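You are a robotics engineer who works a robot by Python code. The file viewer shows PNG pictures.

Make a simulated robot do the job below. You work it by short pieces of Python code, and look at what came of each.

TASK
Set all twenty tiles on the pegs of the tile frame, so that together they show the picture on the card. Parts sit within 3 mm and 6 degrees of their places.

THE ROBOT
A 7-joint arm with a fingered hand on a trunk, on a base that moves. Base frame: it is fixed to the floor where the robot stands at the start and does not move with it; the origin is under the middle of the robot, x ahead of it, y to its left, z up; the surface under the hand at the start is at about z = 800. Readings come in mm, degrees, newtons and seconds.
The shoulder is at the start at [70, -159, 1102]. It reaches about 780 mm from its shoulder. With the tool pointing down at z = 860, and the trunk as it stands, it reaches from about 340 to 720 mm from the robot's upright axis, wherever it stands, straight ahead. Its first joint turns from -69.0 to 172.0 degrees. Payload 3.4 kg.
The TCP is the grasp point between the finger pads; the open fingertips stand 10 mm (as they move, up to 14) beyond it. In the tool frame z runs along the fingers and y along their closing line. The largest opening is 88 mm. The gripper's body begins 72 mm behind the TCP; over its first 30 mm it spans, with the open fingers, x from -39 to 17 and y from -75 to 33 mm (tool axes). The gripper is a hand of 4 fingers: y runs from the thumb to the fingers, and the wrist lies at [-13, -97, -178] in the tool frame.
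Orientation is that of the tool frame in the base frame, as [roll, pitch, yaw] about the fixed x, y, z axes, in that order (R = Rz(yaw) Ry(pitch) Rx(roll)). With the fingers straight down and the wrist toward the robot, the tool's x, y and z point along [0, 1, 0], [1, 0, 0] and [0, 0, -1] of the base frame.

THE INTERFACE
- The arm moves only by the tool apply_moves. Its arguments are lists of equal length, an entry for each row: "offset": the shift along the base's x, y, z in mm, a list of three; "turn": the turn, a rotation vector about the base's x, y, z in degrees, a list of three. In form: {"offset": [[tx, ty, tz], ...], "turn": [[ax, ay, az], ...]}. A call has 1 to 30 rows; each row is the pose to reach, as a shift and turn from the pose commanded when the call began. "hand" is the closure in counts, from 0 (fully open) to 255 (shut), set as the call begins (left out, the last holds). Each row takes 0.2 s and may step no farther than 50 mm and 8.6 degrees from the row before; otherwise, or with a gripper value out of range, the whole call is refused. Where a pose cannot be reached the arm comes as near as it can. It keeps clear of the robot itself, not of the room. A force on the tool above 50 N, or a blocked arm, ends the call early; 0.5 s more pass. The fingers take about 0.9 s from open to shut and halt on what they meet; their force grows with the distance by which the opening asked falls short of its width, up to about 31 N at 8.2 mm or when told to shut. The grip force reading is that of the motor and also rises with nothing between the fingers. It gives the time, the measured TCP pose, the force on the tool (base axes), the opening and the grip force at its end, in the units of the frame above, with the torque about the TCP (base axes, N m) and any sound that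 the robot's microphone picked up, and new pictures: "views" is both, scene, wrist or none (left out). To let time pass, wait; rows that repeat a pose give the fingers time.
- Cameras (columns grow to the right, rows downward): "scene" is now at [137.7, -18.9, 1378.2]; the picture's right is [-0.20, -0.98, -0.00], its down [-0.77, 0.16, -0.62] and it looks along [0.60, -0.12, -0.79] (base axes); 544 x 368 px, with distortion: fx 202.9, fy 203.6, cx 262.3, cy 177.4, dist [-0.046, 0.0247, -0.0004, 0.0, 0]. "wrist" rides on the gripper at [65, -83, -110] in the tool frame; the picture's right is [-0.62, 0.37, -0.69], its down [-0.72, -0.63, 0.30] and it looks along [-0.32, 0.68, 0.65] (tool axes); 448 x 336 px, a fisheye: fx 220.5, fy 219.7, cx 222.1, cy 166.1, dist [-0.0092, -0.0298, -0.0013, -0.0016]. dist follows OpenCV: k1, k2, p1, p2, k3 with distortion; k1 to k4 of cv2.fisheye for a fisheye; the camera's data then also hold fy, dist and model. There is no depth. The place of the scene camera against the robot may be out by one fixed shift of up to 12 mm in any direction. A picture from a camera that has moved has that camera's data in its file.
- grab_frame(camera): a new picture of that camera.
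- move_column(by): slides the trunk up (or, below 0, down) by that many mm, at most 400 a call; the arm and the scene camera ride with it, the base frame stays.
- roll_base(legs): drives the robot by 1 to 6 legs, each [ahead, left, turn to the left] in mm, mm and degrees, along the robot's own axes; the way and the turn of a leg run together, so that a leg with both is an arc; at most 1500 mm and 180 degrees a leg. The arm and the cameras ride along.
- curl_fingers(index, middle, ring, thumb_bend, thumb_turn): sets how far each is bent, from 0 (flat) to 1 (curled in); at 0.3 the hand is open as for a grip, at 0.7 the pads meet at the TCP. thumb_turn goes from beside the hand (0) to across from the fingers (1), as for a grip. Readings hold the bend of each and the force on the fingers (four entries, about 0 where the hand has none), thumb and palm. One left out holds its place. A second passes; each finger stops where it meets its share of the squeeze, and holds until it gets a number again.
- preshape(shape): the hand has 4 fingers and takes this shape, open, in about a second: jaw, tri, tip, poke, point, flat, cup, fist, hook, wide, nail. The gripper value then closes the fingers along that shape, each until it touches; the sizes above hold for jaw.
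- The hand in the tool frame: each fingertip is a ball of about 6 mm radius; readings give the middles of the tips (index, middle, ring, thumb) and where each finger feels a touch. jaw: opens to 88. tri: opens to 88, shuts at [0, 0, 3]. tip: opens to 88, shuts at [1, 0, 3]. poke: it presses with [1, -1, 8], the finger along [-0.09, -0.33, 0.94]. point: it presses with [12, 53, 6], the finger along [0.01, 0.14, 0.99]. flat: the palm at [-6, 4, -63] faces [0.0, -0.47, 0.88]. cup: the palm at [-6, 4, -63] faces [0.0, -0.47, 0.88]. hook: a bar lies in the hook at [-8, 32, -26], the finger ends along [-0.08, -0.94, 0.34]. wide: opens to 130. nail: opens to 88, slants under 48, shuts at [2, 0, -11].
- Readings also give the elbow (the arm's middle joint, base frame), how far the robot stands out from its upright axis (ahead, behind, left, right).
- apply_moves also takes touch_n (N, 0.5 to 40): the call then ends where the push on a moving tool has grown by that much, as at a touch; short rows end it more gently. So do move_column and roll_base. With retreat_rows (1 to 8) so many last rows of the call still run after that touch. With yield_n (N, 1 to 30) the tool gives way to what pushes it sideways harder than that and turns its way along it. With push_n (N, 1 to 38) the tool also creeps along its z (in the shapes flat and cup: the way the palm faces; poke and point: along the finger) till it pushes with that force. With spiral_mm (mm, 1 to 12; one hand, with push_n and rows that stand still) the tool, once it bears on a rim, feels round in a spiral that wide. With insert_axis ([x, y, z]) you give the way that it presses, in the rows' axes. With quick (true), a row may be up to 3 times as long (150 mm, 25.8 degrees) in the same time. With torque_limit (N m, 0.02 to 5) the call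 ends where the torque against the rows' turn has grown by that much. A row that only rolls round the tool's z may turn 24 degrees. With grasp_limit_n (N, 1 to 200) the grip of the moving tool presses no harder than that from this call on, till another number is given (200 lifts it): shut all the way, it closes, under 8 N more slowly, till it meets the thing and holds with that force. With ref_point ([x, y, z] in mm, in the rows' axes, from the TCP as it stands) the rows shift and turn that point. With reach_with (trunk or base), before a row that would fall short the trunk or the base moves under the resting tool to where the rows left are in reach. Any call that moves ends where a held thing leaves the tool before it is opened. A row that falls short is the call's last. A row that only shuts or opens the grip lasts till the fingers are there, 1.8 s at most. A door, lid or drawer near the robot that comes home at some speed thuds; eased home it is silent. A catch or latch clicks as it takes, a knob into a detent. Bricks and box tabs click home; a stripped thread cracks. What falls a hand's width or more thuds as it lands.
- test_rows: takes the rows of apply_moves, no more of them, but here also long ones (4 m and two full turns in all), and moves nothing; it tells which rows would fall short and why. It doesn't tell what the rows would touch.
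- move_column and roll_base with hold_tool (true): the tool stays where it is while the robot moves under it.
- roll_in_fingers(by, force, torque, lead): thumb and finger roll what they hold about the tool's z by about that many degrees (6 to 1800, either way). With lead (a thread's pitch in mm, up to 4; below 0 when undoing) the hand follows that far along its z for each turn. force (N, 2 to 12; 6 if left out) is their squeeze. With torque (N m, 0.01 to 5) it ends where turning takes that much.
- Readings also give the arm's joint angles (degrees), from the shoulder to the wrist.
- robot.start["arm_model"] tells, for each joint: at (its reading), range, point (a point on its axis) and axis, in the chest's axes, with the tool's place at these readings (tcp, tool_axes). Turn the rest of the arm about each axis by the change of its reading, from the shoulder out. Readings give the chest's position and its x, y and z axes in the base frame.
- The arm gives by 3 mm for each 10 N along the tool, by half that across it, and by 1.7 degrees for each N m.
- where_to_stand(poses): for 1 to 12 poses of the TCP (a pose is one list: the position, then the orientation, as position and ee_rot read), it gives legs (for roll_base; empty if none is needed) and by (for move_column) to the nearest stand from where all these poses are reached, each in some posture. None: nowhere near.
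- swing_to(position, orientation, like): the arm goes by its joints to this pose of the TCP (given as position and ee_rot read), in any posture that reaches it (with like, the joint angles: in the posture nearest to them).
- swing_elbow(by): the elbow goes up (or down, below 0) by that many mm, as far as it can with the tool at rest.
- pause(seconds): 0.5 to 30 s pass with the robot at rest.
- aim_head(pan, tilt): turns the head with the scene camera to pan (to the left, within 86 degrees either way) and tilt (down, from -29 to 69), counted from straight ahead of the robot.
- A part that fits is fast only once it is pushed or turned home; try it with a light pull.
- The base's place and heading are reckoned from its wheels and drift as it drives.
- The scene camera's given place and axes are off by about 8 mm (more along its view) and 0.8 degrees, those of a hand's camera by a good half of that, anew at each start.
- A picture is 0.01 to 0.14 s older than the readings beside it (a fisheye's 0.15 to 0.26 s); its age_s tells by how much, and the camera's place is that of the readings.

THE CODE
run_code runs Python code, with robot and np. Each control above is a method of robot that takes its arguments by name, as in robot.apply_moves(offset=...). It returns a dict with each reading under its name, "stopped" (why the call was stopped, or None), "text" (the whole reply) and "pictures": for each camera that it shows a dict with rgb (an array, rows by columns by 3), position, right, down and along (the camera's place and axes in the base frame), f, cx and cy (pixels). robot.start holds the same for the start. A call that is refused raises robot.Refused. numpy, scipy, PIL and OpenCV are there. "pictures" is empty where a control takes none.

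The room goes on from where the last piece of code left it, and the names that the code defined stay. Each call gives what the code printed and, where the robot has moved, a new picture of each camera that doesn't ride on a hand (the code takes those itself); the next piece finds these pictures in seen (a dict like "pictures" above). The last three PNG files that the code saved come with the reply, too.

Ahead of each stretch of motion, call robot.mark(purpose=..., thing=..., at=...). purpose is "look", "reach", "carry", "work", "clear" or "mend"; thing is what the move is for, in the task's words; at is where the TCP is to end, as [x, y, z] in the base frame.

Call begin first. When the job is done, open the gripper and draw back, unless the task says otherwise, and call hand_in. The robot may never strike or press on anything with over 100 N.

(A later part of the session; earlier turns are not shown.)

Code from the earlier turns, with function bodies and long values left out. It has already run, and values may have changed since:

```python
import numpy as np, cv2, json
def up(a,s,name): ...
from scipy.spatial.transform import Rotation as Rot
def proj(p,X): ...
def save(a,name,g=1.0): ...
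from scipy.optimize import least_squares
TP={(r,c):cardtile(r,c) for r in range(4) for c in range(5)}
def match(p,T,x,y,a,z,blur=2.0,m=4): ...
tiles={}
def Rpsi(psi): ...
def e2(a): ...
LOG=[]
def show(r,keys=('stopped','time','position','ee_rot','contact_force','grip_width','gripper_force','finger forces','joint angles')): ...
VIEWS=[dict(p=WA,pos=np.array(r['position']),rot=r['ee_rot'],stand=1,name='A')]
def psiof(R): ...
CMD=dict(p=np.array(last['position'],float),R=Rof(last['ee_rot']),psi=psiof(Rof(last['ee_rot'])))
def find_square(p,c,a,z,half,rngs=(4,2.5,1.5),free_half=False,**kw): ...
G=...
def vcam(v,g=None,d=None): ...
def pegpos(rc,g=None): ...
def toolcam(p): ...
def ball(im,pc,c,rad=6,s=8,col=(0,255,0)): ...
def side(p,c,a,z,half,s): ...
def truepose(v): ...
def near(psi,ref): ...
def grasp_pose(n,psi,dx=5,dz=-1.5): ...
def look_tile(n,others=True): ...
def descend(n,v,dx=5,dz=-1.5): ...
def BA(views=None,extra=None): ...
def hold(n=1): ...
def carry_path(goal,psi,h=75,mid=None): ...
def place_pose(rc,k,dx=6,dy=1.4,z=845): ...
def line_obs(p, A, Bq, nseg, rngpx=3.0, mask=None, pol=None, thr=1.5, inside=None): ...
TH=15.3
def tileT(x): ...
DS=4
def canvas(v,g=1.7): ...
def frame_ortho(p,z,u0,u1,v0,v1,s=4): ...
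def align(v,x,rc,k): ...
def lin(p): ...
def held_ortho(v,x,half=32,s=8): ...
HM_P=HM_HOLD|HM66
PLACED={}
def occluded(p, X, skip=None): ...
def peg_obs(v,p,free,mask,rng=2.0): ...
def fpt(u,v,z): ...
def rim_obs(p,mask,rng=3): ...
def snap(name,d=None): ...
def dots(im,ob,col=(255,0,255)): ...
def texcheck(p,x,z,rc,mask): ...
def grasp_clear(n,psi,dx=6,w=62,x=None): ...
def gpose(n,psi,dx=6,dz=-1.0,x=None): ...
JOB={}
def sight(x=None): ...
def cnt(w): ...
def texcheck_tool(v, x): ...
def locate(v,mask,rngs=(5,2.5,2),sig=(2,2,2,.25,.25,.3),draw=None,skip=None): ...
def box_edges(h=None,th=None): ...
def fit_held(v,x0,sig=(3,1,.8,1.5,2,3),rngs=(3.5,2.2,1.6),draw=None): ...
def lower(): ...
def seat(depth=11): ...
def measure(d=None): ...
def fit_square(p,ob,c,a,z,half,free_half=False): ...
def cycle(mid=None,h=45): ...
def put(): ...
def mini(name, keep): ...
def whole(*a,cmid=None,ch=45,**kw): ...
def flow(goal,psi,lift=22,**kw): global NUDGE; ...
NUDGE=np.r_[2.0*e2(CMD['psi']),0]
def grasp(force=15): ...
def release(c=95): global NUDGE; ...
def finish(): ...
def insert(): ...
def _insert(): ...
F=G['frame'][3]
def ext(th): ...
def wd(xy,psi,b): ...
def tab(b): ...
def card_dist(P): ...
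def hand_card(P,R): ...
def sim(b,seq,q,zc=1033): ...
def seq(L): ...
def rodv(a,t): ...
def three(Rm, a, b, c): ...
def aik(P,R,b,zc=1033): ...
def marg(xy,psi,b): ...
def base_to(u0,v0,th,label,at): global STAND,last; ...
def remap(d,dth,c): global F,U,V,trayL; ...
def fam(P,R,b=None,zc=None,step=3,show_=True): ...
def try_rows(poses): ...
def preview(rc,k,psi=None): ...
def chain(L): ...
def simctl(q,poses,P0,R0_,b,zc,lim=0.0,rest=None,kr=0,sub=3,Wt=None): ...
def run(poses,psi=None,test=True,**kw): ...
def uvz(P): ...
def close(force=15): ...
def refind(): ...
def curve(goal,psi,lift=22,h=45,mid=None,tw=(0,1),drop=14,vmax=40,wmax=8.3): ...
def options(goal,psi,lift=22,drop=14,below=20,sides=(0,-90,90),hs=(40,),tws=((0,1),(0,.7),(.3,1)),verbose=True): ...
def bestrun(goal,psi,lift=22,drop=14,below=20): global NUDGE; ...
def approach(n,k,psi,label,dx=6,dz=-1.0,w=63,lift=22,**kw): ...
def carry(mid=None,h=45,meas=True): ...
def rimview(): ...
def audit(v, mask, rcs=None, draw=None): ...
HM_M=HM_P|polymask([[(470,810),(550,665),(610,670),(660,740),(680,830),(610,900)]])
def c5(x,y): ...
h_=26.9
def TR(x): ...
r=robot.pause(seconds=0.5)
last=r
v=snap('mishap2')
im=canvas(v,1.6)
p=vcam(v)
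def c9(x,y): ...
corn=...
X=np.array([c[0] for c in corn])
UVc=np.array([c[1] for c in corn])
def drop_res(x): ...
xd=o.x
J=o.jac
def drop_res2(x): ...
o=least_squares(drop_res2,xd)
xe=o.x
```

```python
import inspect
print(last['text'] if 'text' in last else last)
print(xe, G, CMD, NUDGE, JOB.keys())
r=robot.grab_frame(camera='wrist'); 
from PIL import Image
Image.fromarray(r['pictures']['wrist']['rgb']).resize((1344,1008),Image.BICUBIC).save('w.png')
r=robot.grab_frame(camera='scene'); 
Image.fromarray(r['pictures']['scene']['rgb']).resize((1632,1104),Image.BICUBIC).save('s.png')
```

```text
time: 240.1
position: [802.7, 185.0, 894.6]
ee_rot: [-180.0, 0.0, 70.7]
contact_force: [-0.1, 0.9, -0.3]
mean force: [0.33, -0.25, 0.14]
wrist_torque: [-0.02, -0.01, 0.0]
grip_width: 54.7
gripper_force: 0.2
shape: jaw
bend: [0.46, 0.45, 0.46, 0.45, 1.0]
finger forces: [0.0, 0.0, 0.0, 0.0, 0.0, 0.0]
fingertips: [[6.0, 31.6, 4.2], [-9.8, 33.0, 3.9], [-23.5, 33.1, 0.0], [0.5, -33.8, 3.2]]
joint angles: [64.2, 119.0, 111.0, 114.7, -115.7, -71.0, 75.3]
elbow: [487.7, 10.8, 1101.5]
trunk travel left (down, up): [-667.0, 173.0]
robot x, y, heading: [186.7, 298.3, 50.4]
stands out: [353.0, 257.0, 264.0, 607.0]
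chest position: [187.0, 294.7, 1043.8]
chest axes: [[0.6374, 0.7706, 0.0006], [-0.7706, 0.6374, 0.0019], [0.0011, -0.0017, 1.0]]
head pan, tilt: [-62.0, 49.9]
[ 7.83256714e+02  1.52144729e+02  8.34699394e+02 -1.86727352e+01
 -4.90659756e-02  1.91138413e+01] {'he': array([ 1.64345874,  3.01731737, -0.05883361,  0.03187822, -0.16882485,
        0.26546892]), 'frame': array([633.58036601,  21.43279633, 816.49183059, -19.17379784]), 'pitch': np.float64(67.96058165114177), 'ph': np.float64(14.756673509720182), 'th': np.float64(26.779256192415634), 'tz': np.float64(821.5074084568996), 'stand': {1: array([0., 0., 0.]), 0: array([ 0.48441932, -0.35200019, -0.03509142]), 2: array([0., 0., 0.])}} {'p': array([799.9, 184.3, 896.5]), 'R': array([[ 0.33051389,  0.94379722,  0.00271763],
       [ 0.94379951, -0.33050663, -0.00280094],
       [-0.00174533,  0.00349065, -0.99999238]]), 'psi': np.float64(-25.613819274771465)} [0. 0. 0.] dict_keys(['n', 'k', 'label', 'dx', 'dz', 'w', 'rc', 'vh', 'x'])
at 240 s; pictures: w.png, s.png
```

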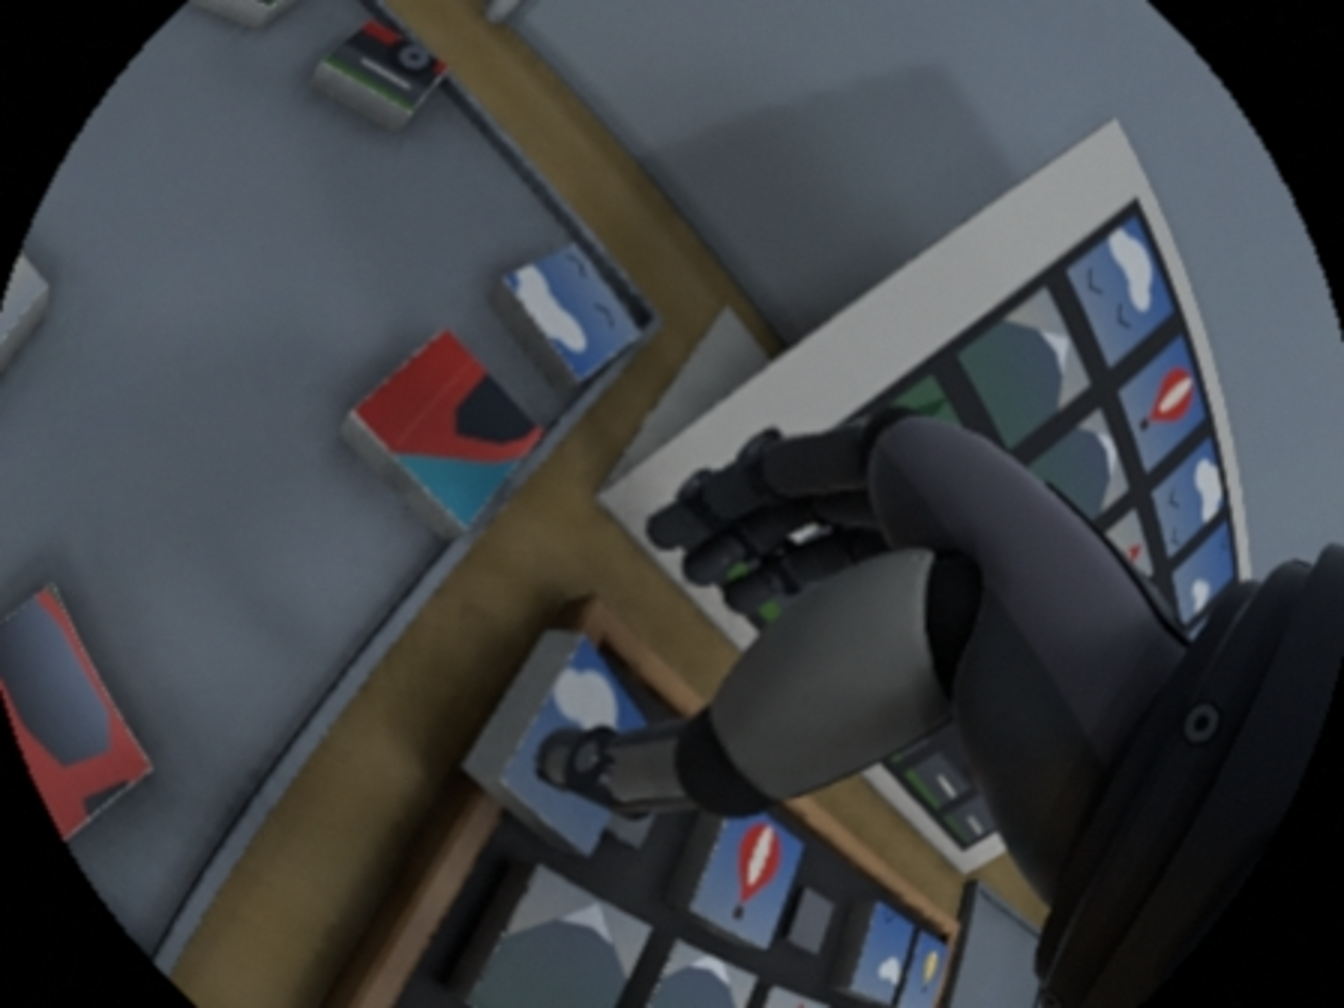

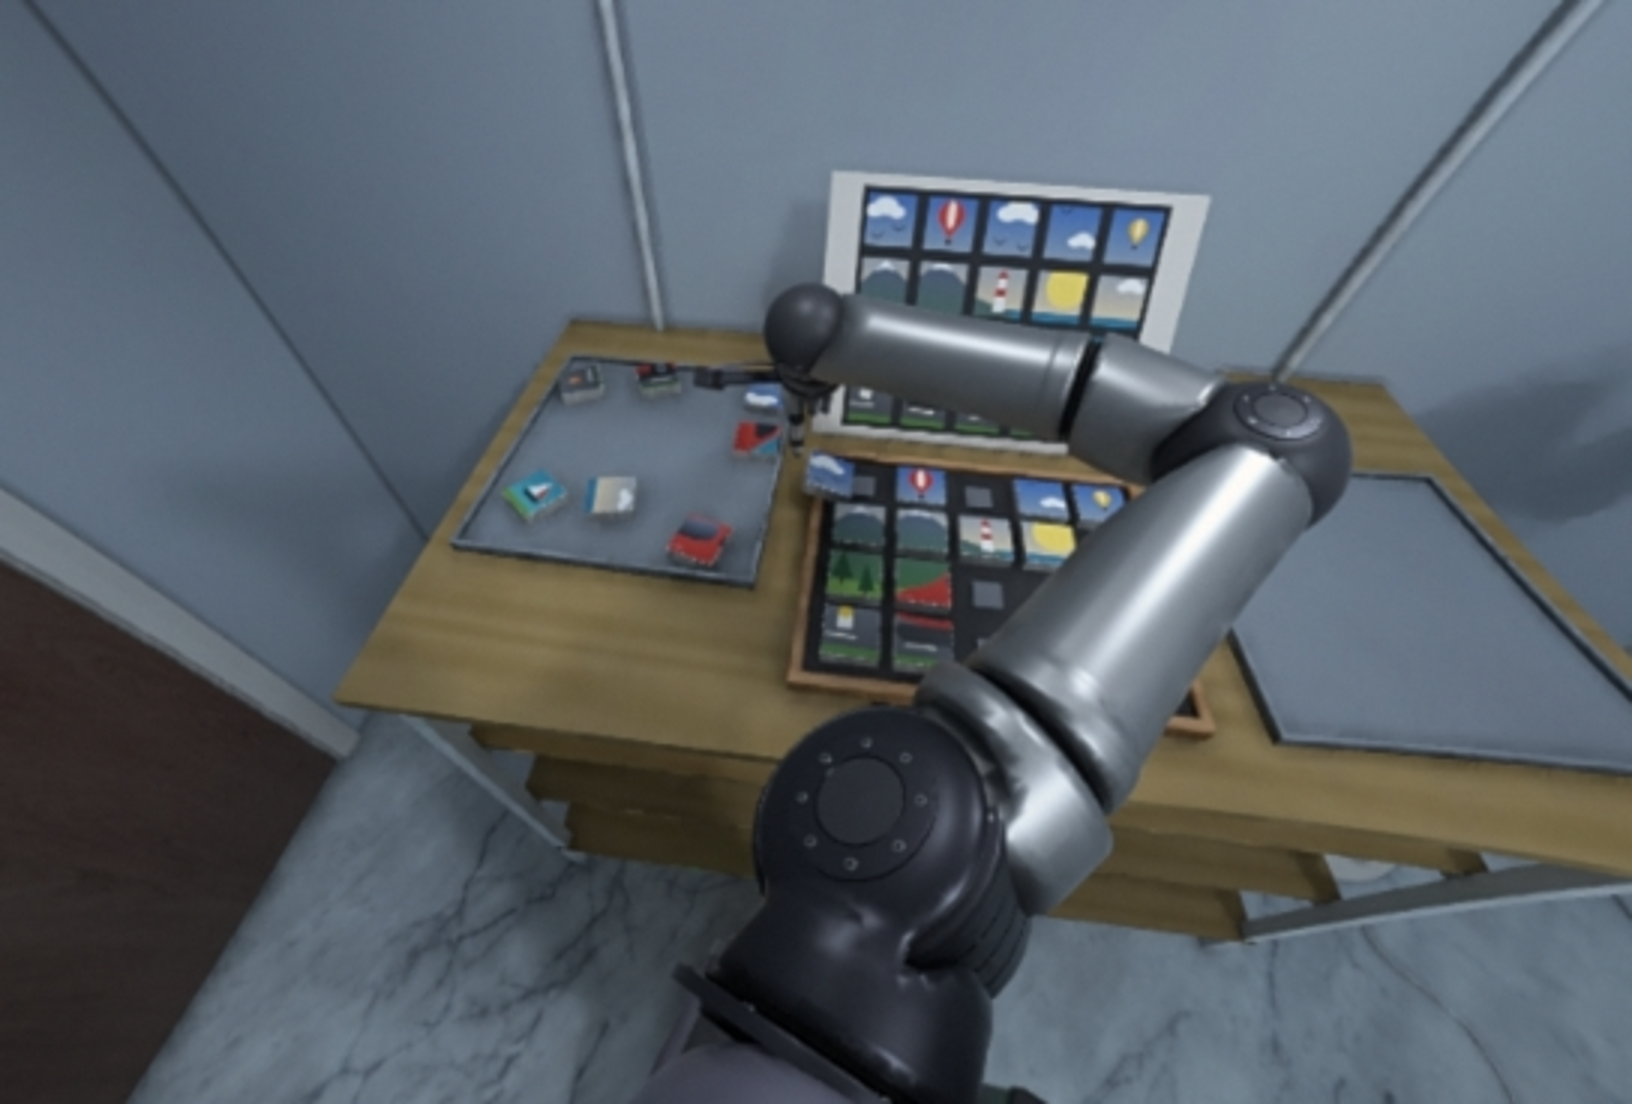

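```python
CMD['psi']=psiof(CMD['R']);CMD['p']=np.array(last['position'],float)
v=snap('mend0');im=canvas(v);d,sd=locate(v,HM_P,draw=im);p=vcam(v)
def drawbox(im,p,x,col=(0,255,0)):
    R=TR(x);h=G['th']
    C=np.array([[sx*h,sy*h,z] for z in(0,TH) for sx,sy in((1,1),(1,-1),(-1,-1),(-1,1))])
    for i,j in[(0,1),(1,2),(2,3),(3,0),(0,4),(1,5),(2,6),(3,7),(4,5),(5,6),(6,7),(7,4)]:
        q=proj(p,x[:3]+np.linspace(C[i],C[j],8)@R.T);cv2.polylines(im,[np.int32((q*DS+DS/2-.5)*8)],False,col,1,cv2.LINE_AA,3)
drawbox(im,p,xe);save(im[650:1344,450:1250],'w.png')
Rg=TR(np.r_[xe[:4],0,xe[5]]);tg=xe[:3]+Rg@[6,1.0,1.0];print(uvz(tg))
for nm,t in zip('imrt',[[6,37,4],[-10,38,4],[-23.5,38,0],[.5,-38,3]]): print(nm,uvz(tg+Rg@t).round(1))
from scipy.spatial.transform import Slerp
def tilted_rows(goal,Rg,back=0,n=6):
    a=CMD['p'];sl=Slerp([0,1],Rot.from_matrix([CMD['R'],Rg]));c=goal-Rg[:,2]*back;out=[]
    for f in np.linspace(0,1,n+1)[1:]:
        s=f*f*(3-2*f)*.6+.4*f;out.append(((1-s)**2*a+2*s*(1-s)*c+s*s*goal,sl(min(1,s*1.1)).as_matrix()))
    return out
hov=tg-Rg[:,2]*27;rows=tilted_rows(hov,Rg,18)
print([uvz(r[0]).round(0) for r in rows]);print(try_rows(rows+[(tg,Rg)]));print([round(hand_card(*r)) for r in rows+[(tg,Rg)]])
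print(simctl(last['joint angles'],rows+[(tg,Rg)],CMD['p'],CMD['R'],np.array(last['robot x, y, heading']),last['chest position'][2],lim=.02,sub=1)[-1].round(0))
```

```text
locate d [-0.11 -0.32 -1.62  0.05 -0.04  0.04] sd [0.56 0.69 0.96] peg/rim/tile [(9, 0.24), (17, 0.17), (51, 0.16)]
[695.19048377 404.62499886 835.71920086]
i [732.1 411.9 833.9]
m [733.3 396.8 828.7]
r [733.4 382.8 828. ]
t [657.2 405.7 833. ]
[array([700., 426., 891.]), array([699., 414., 885.]), array([697., 403., 878.]), array([696., 397., 871.]), array([695., 395., 865.]), array([695., 396., 861.])]
every row is in reach
fingertips at the last pose, as now bent (base frame): [[818.0, 153.0, 834.0], [815.0, 139.0, 829.0], [810.0, 126.0, 828.0], [754.0, 168.0, 833.0]]
[60, 59, 57, 55, 53, 51, 40]
[  75.  131.   87.  117. -119.  -40.   79.  428.  -17. 1086.]
at 240 s; pictures: scene, w.png
```

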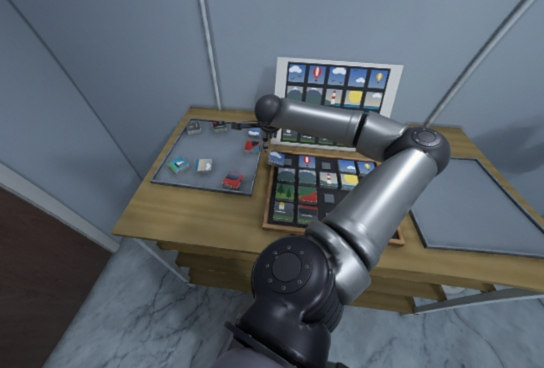

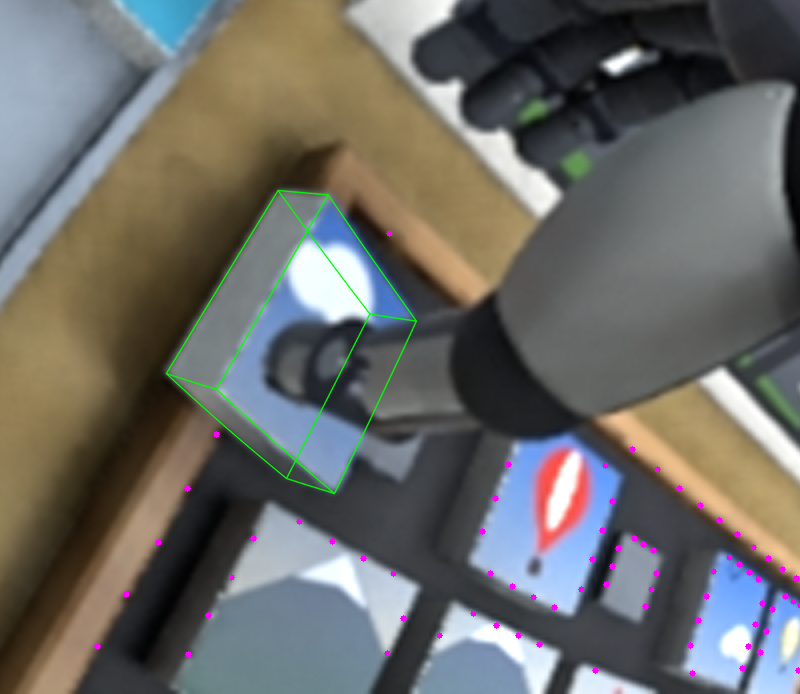

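```python
JOB.clear();JOB.update(n='cloudY',k=0,rc=(0,0),label='cloud tile (top left)',dx=6,dz=-1.0,w=64)
robot.mark(purpose='mend',thing=JOB['label'],at=tg.tolist())
r=run(rows,xe[3],hand=cnt(64));show(r)
v=snap('mend1');im=canvas(v);d,sd=locate(v,HM_P,draw=im);p=vcam(v)
def fit_box(v,x0,mask,rngs=(4,2.5,1.8),draw=None):
    p=lin(vcam(v));x=np.array(x0,float);h=G['th']
    E=[([h,-h,0],[h,h,0]),([h,h,0],[-h,h,0]),([-h,h,0],[-h,-h,0]),([-h,-h,0],[h,-h,0]),([h,-h,TH],[h,h,TH]),([-h,-h,TH],[h,-h,TH])]
    for rg in rngs:
        O=[];R=TR(x)
        for a,b in E:
            a,b=np.array(a,float),np.array(b,float);a,b=a+(b-a)*.05,b-(b-a)*.05
            for t,uv,nn,gm in line_obs(p,x[:3]+R@a,x[:3]+R@b,7,rg,mask,thr=1.5): O.append((a+(b-a)*t,uv,nn))
        X=np.array([o[0] for o in O]);UV=np.array([o[1] for o in O]);N=np.array([o[2] for o in O])
        px=lambda x:((proj(p,x[:3]+X@TR(x).T)-UV)*N).sum(1)
        def res(x):
            e=px(x)/.35;return np.r_[np.sign(e)*np.sqrt(np.log1p(e*e/2)*2),(x-x0)/[2,2,1.5,2,1,2]]
        x=least_squares(res,x).x
    if draw is not None: dots(draw,UV,(0,255,255))
    return x,len(O),np.median(np.abs(px(x)))
x2,n_,e_=fit_box(v,xe,HM_P,draw=im);print(xe.round(1),x2.round(1),n_,e_)
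drawbox(im,p,x2);save(im[450:1344,350:1350],'w.png')
P,R=truepose(v);print('tile in tool',(R.T@(x2[:3]-P)).round(1),Rot.from_matrix(R.T@TR(x2)).as_euler('xyz',degrees=True).round(1))
```

```text
{'stopped': None, 'time': 241.6, 'position': [780.4, 149.3, 862.8], 'ee_rot': [-180.0, -18.8, 71.5], 'contact_force': [0.3, 0.6, 0.1], 'grip_width': 65.0, 'gripper_force': 0.0, 'finger forces': [0.0, 0.0, 0.0, 0.0, 0.0, 0.0], 'joint angles': [74.3, 134.2, 91.8, 118.4, -113.1, -43.0, 74.0]}
locate d [ 0.55 -0.3  -0.7  -0.04 -0.04  0.14] sd [0.45 0.44 0.71] peg/rim/tile [(10, 0.15), (10, 0.26), (25, 0.07)]
[783.3 152.1 834.7 -18.7  -0.   19.1] [ 7.834e+02  1.516e+02  8.333e+02 -1.880e+01 -4.000e-01  1.940e+01] 30 0.11388500733008461
tile in tool [-6.1  1.3 27.7] [-0.5  0.6  0.4]
at 242 s; pictures: scene, w.png
```

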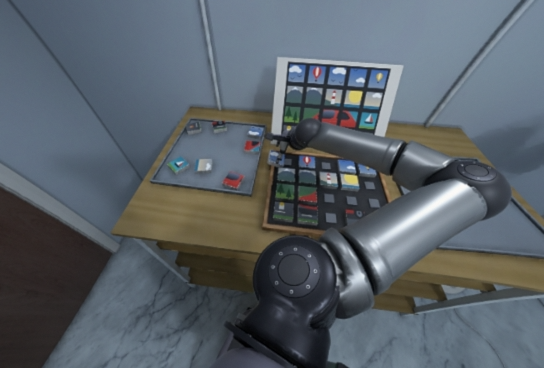

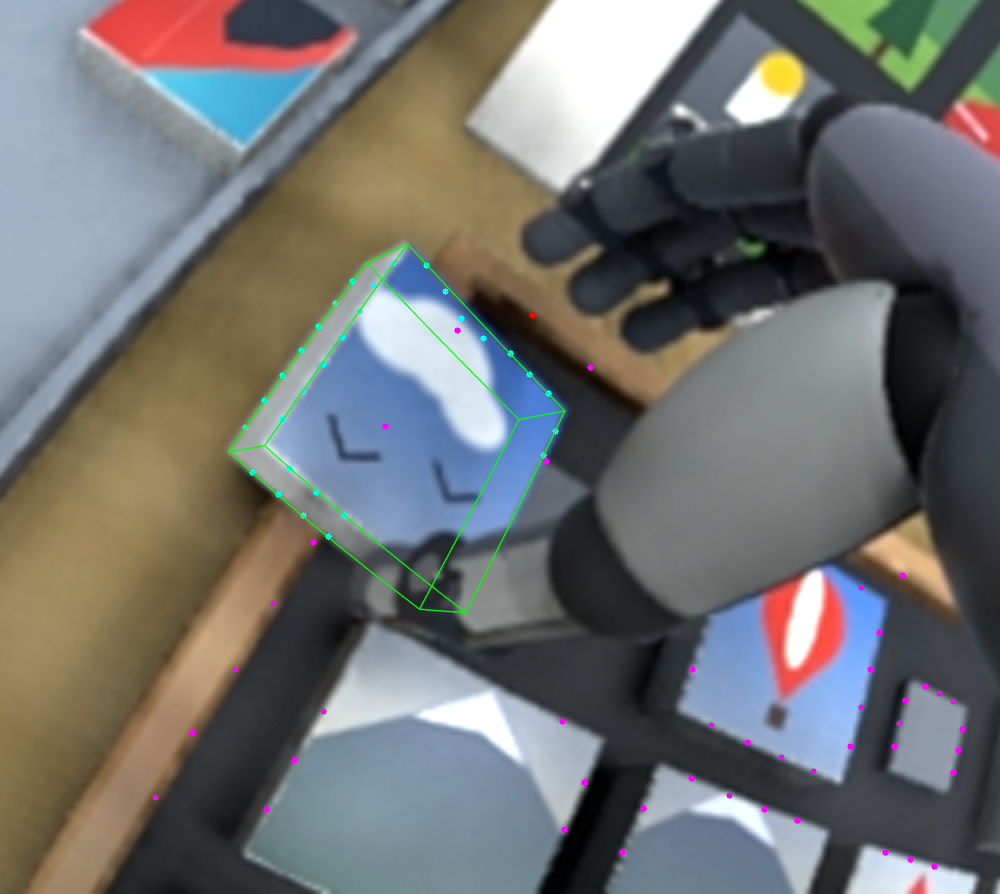

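```python
dl=R@(R.T@(x2[:3]-P)-[-6,-1,-1.2]);a=CMD['p'].copy();dt=Rg.T@dl
rows=[(a+Rg@np.r_[dt[:2]*min(1,f/.4),dt[2]*f],Rg) for f in np.linspace(0,1,8)[1:]]
r=run(rows,touch_n=4);show(r)
if not r['stopped']:
    vg=snap('cloudY_g');JOB['vg']=vg;x0=np.array([-6,-1,-1,0,0,0.]);print(texcheck_tool(vg,x0))
    print(close())
```

```text
{'stopped': None, 'time': 243.5, 'position': [787.3, 156.8, 834.7], 'ee_rot': [-180.0, -18.8, 71.5], 'contact_force': [0.5, 0.1, -0.5], 'grip_width': 65.0, 'gripper_force': 0.0, 'finger forces': [0.0, 0.1, 0.1, 0.0, 0.1, 0.0], 'joint angles': [75.5, 131.0, 86.7, 117.1, -119.4, -41.0, 78.9]}
([(((0, 0), 0), 0.97), (((0, 3), 2), 0.814)], np.float32(0.97002107))
open fit [-4.7 -2.3 -0.8] 0.31
grip 47.7 [7.8, 5.3, 2.1, 0.0, 14.9, 0.0] [[5.4, 25.0, 4.2], [-9.7, 25.3, 3.7], [-23.1, 23.4, -0.2], [1.0, -28.8, 3.3]] [0.9, 0.2, 0.7]
held [-5.11 -2.11 -2.29 -0.43  0.55  2.28] {'top+x': (7, -0.36), 'top-y': (2, -0.16), 'top+y': (7, -0.02), 'bot+x': (6, 0.13), 'bot-y': (2, 0.13), 'vert+y': (1, 0.11)} 0.24
True
at 245 s; pictures: scene, g.png
```

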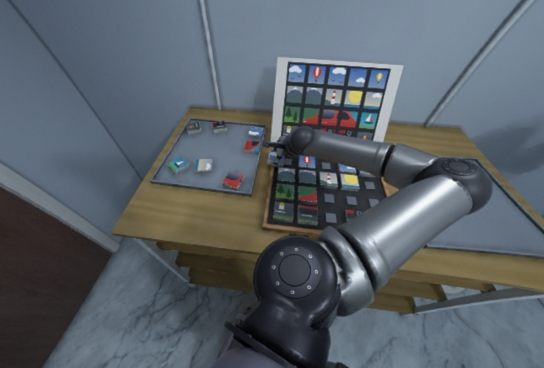

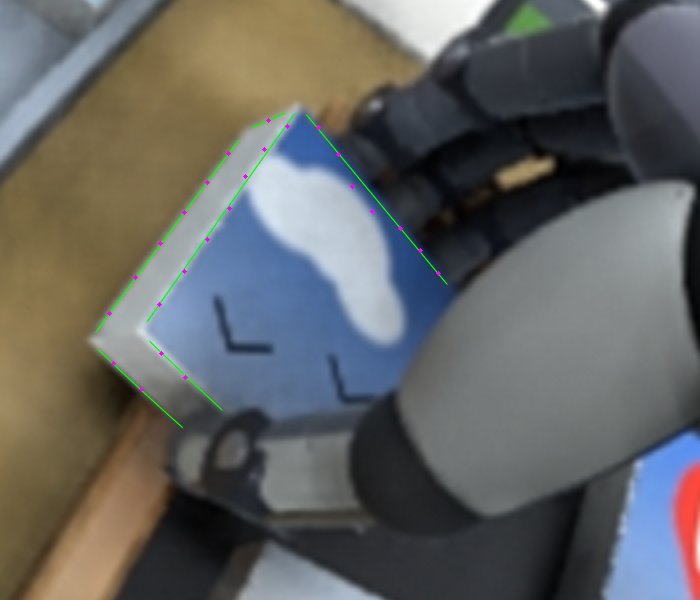

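```python
x=JOB['held'];psi=F+x[5]
g=np.r_[pegpos(JOB['rc'])-x[0]*e2(psi+90)-x[1]*e2(psi),G['frame'][2]+TH+x[2]+14]
robot.mark(purpose='mend',thing=JOB['label'],at=(g-[0,0,19]).tolist())
a=CMD['p'].copy();C=np.array([a,a+[0,0,30],g+[0,0,14],g]);sl=Slerp([0,1],Rot.from_matrix([CMD['R'],Rpsi(psi)]));rows=[]
for t,w in zip((.08,.22,.4,.58,.75,.9,1),(0,.08,.35,.65,.9,1,1)):
    rows.append((sum(c*t**i*(1-t)**(3-i)*C[i] for i,c in enumerate((1,3,3,1))),sl(w).as_matrix()))
for P_,R_ in rows:
    cs=np.array([P_+R_@(x[:3]+[sx*26.8,sy*26.8,TH]) for sx,sy in((-1,-1),(1,-1))]);print(uvz(cs[0]).round(0),uvz(cs[1]).round(0))
r=run(rows,psi);show(r)
if not r['stopped']: print(measure())
```

```text
[669. 378. 818.] [668. 429. 835.]
[669. 374. 827.] [669. 425. 843.]
[670. 363. 835.] [669. 415. 846.]
[671. 351. 838.] [669. 404. 845.]
[672. 341. 838.] [670. 394. 840.]
[672. 335. 834.] [670. 389. 834.]
[672. 334. 830.] [670. 388. 830.]
{'stopped': None, 'time': 247.0, 'position': [777.0, 120.8, 844.0], 'ee_rot': [180.0, 0.2, 73.1], 'contact_force': [-0.3, -0.3, 0.7], 'grip_width': 47.4, 'gripper_force': 14.6, 'finger forces': [7.8, 5.3, 2.4, 0.1, 15.6, 0.0], 'joint angles': [66.0, 129.7, 95.8, 117.2, -119.2, -54.5, 71.7]}
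locate d [ 0.3  -1.59 -1.36  0.02 -0.12 -0.01] sd [0.37 0.38 0.46] peg/rim/tile [(9, 0.29), (13, 0.45), (55, 0.13)]
held [-5.45 -2.88 -2.07 -0.99 -0.19  2.22] {'top+x': (7, 0.02), 'top-y': (2, -0.19), 'top+y': (7, -0.01), 'bot+x': (6, 0.02), 'bot-y': (2, 0.14), 'vert+y': (1, 0.21)} 0.16
tile bottom off peg (tool x,y): [-1.4  -1.13] above peg 13.01 dpsi -0.03 tilt [-1.1 -0.4]
True
at 247 s; pictures: scene, w.png
```

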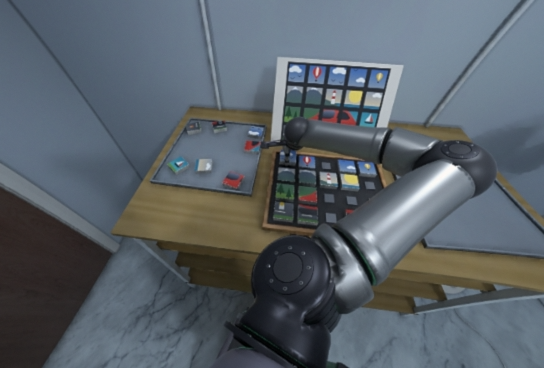

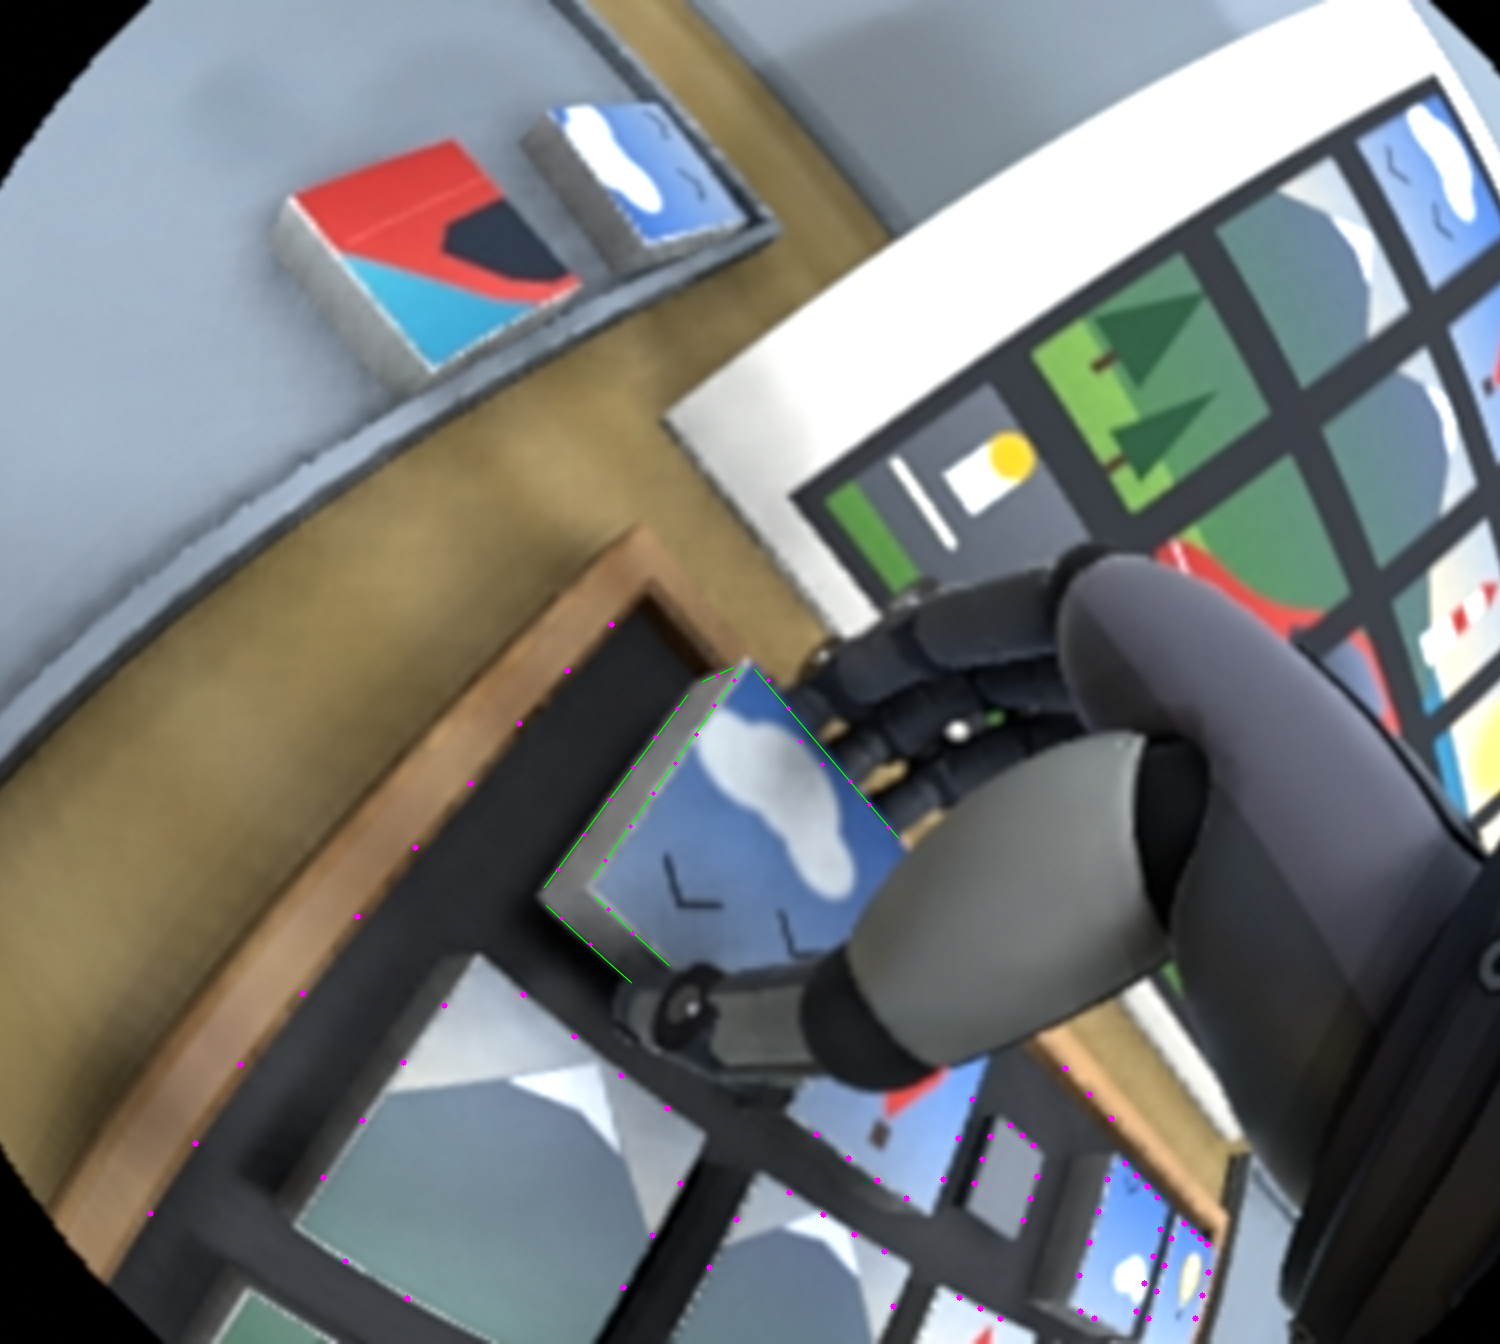

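```python
ok=insert();print(ok,last['fingertips'],last['finger forces'])
for p_,ps_,r_ in LOG:
    if 52<r_['grip_width']<60 and r_['position'][2]<835: print(r_['time'],r_['grip_width'],np.array(r_['fingertips'])[:,1],r_['finger forces'],r_['contact_force'],r_['position'][2])
```

```text
seat stopped in row 10 [1.6, -1.3, 2.2] [778.5, 119.7, 824.6] aim [779.5 121.6 830.5] None
locate d [ 0.92 -0.19 -1.59 -0.   -0.14 -0.04] sd [0.4  0.45 0.49] peg/rim/tile [(9, 0.27), (14, 0.3), (44, 0.11)]
held [-5.62 -2.37 -2.35 -0.35 -0.83  1.82] {'top+x': (7, 0.11), 'top-y': (2, -0.05), 'top+y': (7, 0.04), 'bot+x': (6, -0.02), 'vert+y': (1, 1.47)} 0.32
tile bottom off peg (tool x,y): [-1.27  1.16] above peg -6.92 dpsi -0.15 tilt [-0.4 -0.9]
True [[5.0, 28.4, 3.5], [-8.9, 28.1, 3.6], [-22.4, 27.4, 0.3], [-0.5, -32.9, 2.7]] [7.6, 5.8, 2.5, 0.0, 14.0, 0.0]
27.4 56.4 [ 31.7  32.5  31.9 -35.1] [0.0, 0.1, 0.1, 0.0, 0.0, 0.0] [0.2, 0.0, 0.3] 823.6
44.2 56.1 [ 32.3  31.8  32.4 -35.4] [0.0, 0.0, 0.1, 0.0, 0.0, 0.0] [0.2, -0.1, 0.2] 824.0
63.9 55.5 [ 33.9  33.6  34.2 -34.8] [0.0, 0.0, 0.1, 0.1, 0.0, 0.0] [0.9, 0.1, 0.0] 824.5
68.8 59.7 [ 36.1  36.2  37.9 -37.1] [0.1, 0.0, 0.0, 0.0, 0.0, 0.0] [0.6, 0.2, -1.4] 821.0
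77.0 56.6 [ 34.6  34.3  34.  -35.1] [0.0, 0.1, 0.0, 0.0, 0.0, 0.0] [-0.9, -0.4, 0.6] 826.2
94.0 57.0 [ 34.3  32.8  32.6 -33. ] [0.0, 0.0, 0.1, 0.0, 2.9, 0.1] [0.6, 2.7, 0.8] 825.0
102.0 58.9 [ 34.9  34.8  36.2 -36. ] [0.0, 0.1, 0.1, 0.0, 0.0, 0.0] [1.2, 0.0, -0.4] 822.3
111.2 56.2 [ 32.8  33.3  34.1 -34.8] [0.0, 0.0, 0.0, 0.0, 0.0, 0.0] [0.0, -0.3, -0.2] 826.4
128.1 56.0 [ 33.3  34.3  33.5 -34.9] [0.0, 0.0, 0.0, 0.0, 0.0, 0.0] [0.0, 0.1, 0.7] 825.3
143.8 55.8 [ 34.4  34.2  34.  -35.8] [0.0, 0.1, 0.0, 0.0, 0.0, 0.1] [0.5, -0.6, 0.0] 824.9
160.0 55.7 [ 33.4  32.7  33.3 -34.9] [0.1, 0.0, 0.0, 0.1, 0.1, 0.1] [0.4, -0.4, -0.1] 824.7
177.0 55.6 [ 33.5  34.1  34.9 -34.9] [0.0, 0.0, 0.0, 0.0, 0.0, 0.0] [0.3, 0.6, 0.2] 828.1
206.0 56.1 [ 34.3  33.6  33.1 -34.2] [0.0, 0.0, 0.1, 0.1, 0.0, 0.0] [0.9, 0.4, -0.3] 825.3
213.5 59.2 [ 35.   35.6  36.1 -36.2] [0.1, 0.1, 0.0, 0.0, 0.0, 0.0] [-0.3, 0.1, -0.6] 823.0
223.0 57.4 [ 33.7  33.3  33.2 -34.9] [0.3, 2.3, 0.2, 0.0, 0.1, 0.0] [-0.2, -0.1, 0.8] 829.4
237.7 56.5 [ 32.6  31.9  33.1 -33.8] [0.1, 0.1, 0.0, 0.0, 0.1, 0.0] [0.4, 0.7, -0.9] 830.0
at 250 s; pictures: scene, w.png
```

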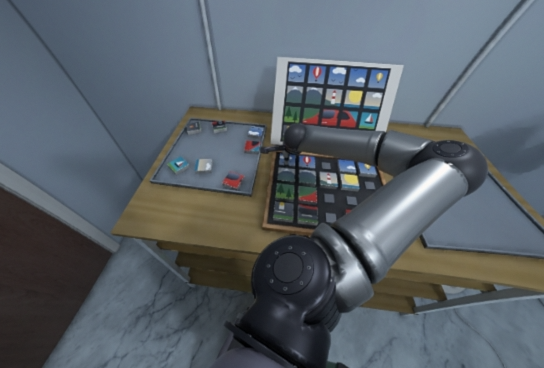

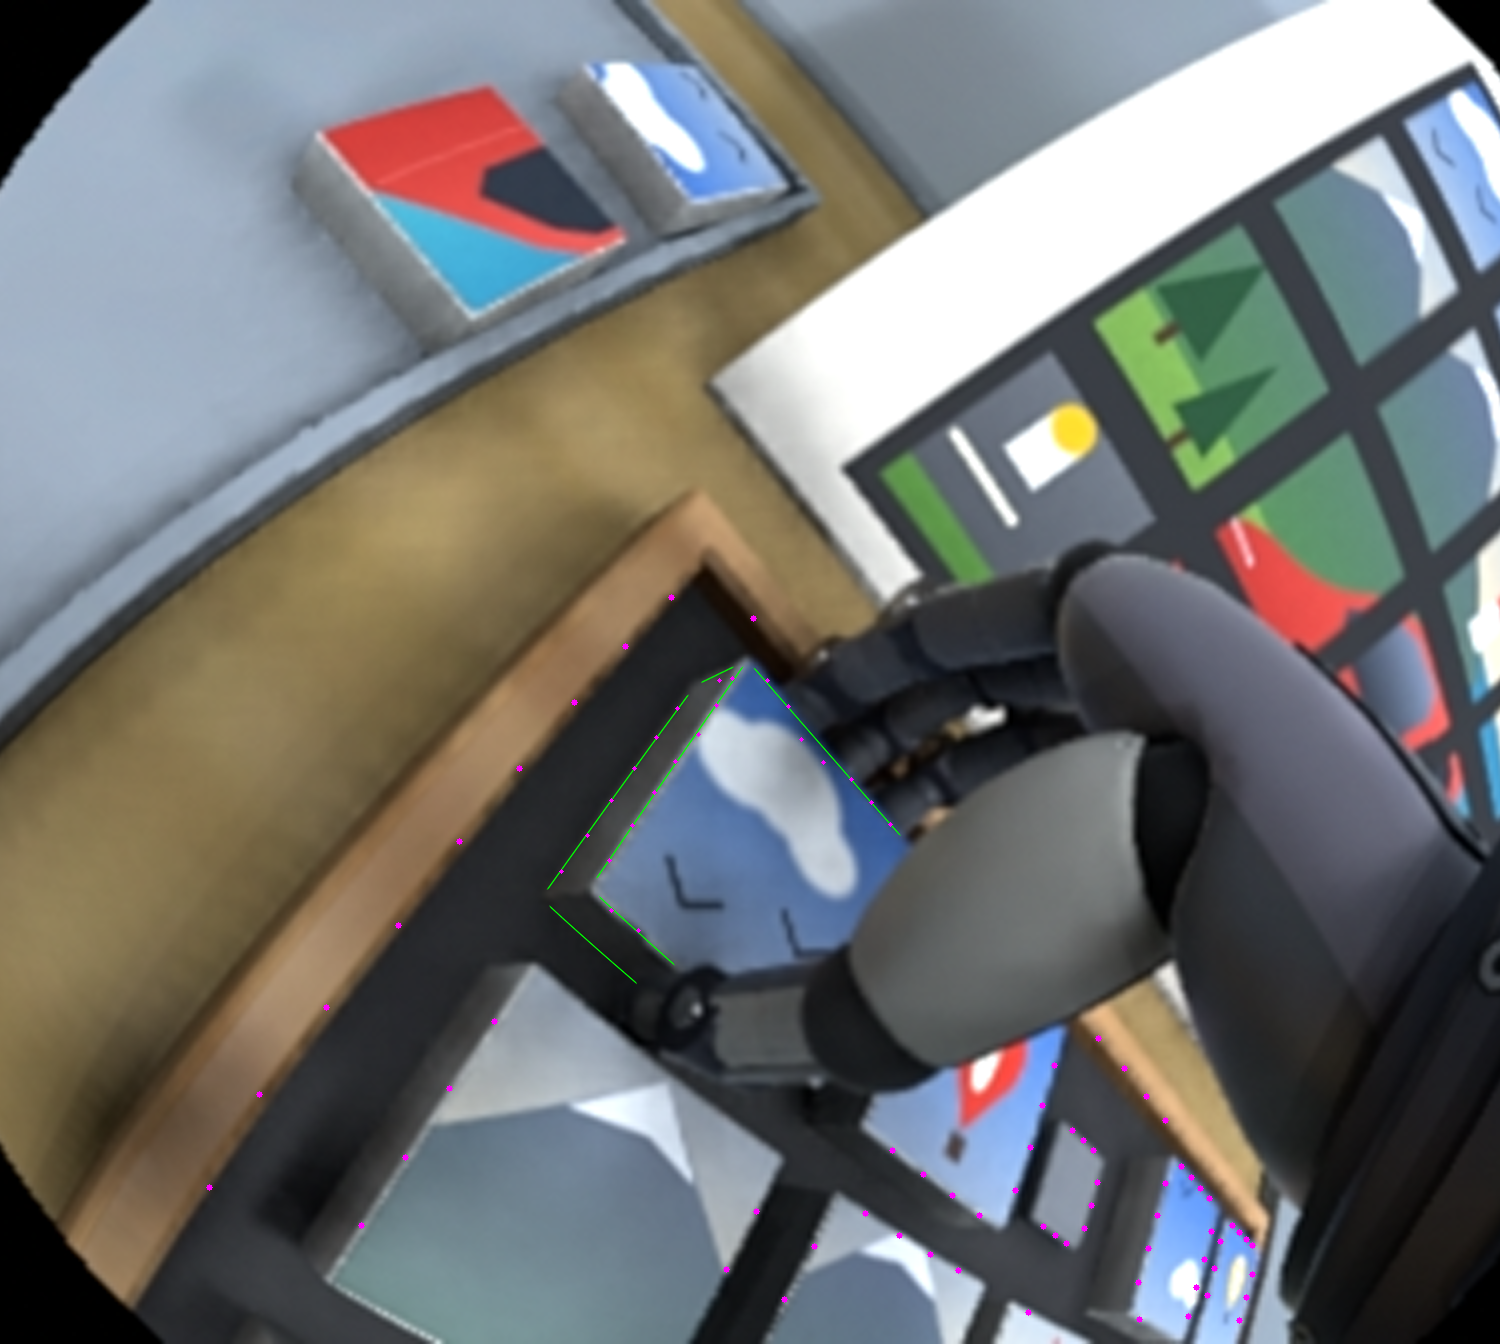

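```python
def release(c=90):
    robot.mark(purpose='clear',thing=JOB['label'],at=(CMD['p']+[0,0,22]).tolist())
    r_,c_=JOB['rc'];k=JOB['k']%4;dr,dc=[(-1,0),(0,-1),(1,0),(0,1)][k]
    nf=(r_+dr,c_+dc) in PLACED;nt=(r_-dr,c_-dc) in PLACED
    T=np.array(last['fingertips'])[:,1];y=(T[:3].mean()+T[3])/2;fy=np.dot(last['contact_force'][:2],e2(CMD['psi']))
    sh=0
    if nf and nt: c=93;sh=float(np.clip(y+.15*fy+.5,-3,3))
    elif nf or nt: sh=float(np.clip(y+.15*fy-(-1.9 if nt else 1.0),-3.5,3.5))
    r=run([(CMD['p']+np.r_[sh*e2(CMD['psi']),0],CMD['R'])],hand=c,test=False)
    print('release: neighbour fingers/thumb',nf,nt,'y',round(y,1),'shift',round(sh,1),r['grip_width'],r['finger forces'],r['contact_force'],r['fingertips'],r.get('touch'))
    PLACED[JOB['rc']]=JOB['n'];return max(r['finger forces'])<.8
def exit_up(h=22):
    a=CMD['p'].copy();r=run([(a+[0,0,z],CMD['R']) for z in(2,6,12,h-3,h)],test=False);show(r,('stopped','time','position','contact_force','grip_width','finger forces'))
    v=snap('exit',JOB['vp']['d']);im=canvas(v);rc=JOB['rc'];locate(v,HM_P,draw=im);o=audit(v,HM_P,draw=im);print(o);save(im[:,100:1600],'w.png')
    return rc in o and max(abs(o[rc][0]),abs(o[rc][1]))<2.5
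ok=release()
if ok: print(exit_up())
```

```text
release: neighbour fingers/thumb False True y -2.5 shift -0.3 58.7 [0.0, 0.1, 0.1, 0.1, 2.6, 0.0] [2.2, -0.1, 1.5] [[4.7, 31.8, 3.9], [-8.8, 32.7, 2.7], [-23.7, 33.0, 0.0], [0.2, -35.9, 3.3]] [None, None, None, [0.7, -42.9, -3.6]]
at 251 s; pictures: scene
```

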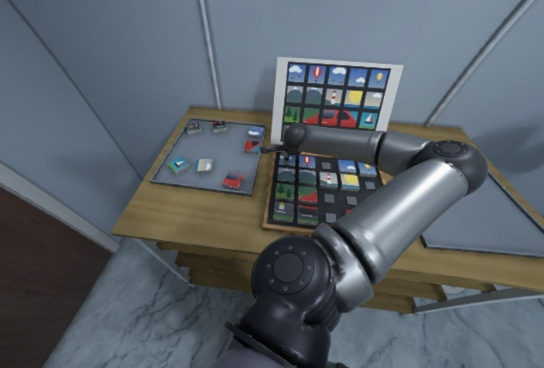

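```python
CMD['p']=CMD['p']+np.r_[.5*e2(CMD['psi']),0]
_p=CMD['p'].copy();CMD['p']=_p-np.r_[.5*e2(CMD['psi']),0]
def exit_up(h=22,nd=0.):
    a=CMD['p']+np.r_[nd*e2(CMD['psi']),0];r=run([(a+[0,0,z],CMD['R']) for z in(1.5,5,10,h-4,h)],test=False);show(r,('stopped','time','position','contact_force','grip_width','finger forces'))
    v=snap('exit',JOB['vp']['d']);im=canvas(v);rc=JOB['rc'];locate(v,HM_P,draw=im);o=audit(v,HM_P,draw=im);print(o);save(im[:,100:1600],'w.png')
    return rc in o and max(abs(o[rc][0]),abs(o[rc][1]))<2.5
print(exit_up(nd=.6))
```

```text
{'stopped': None, 'time': 252.5, 'position': [779.2, 120.8, 845.6], 'contact_force': [0.9, 0.5, -0.2], 'grip_width': 56.2, 'finger forces': [0.0, 0.0, 0.1, 0.1, 0.0, 0.0]}
locate d [ 0.69 -0.26 -2.92  0.03 -0.07 -0.05] sd [0.38 0.42 0.51] peg/rim/tile [(9, 0.27), (21, 0.26), (52, 0.12)]
{(0, 4): (0.1, -0.7, 1.3, 0.06), (1, 1): (0.5, -0.7, -0.3, 0.17), (0, 3): (-0.3, -0.6, 0.6, 0.14), (0, 0): (-0.0, -0.0, 0.6, 0.39)}
True
at 253 s; pictures: scene, w.png
```

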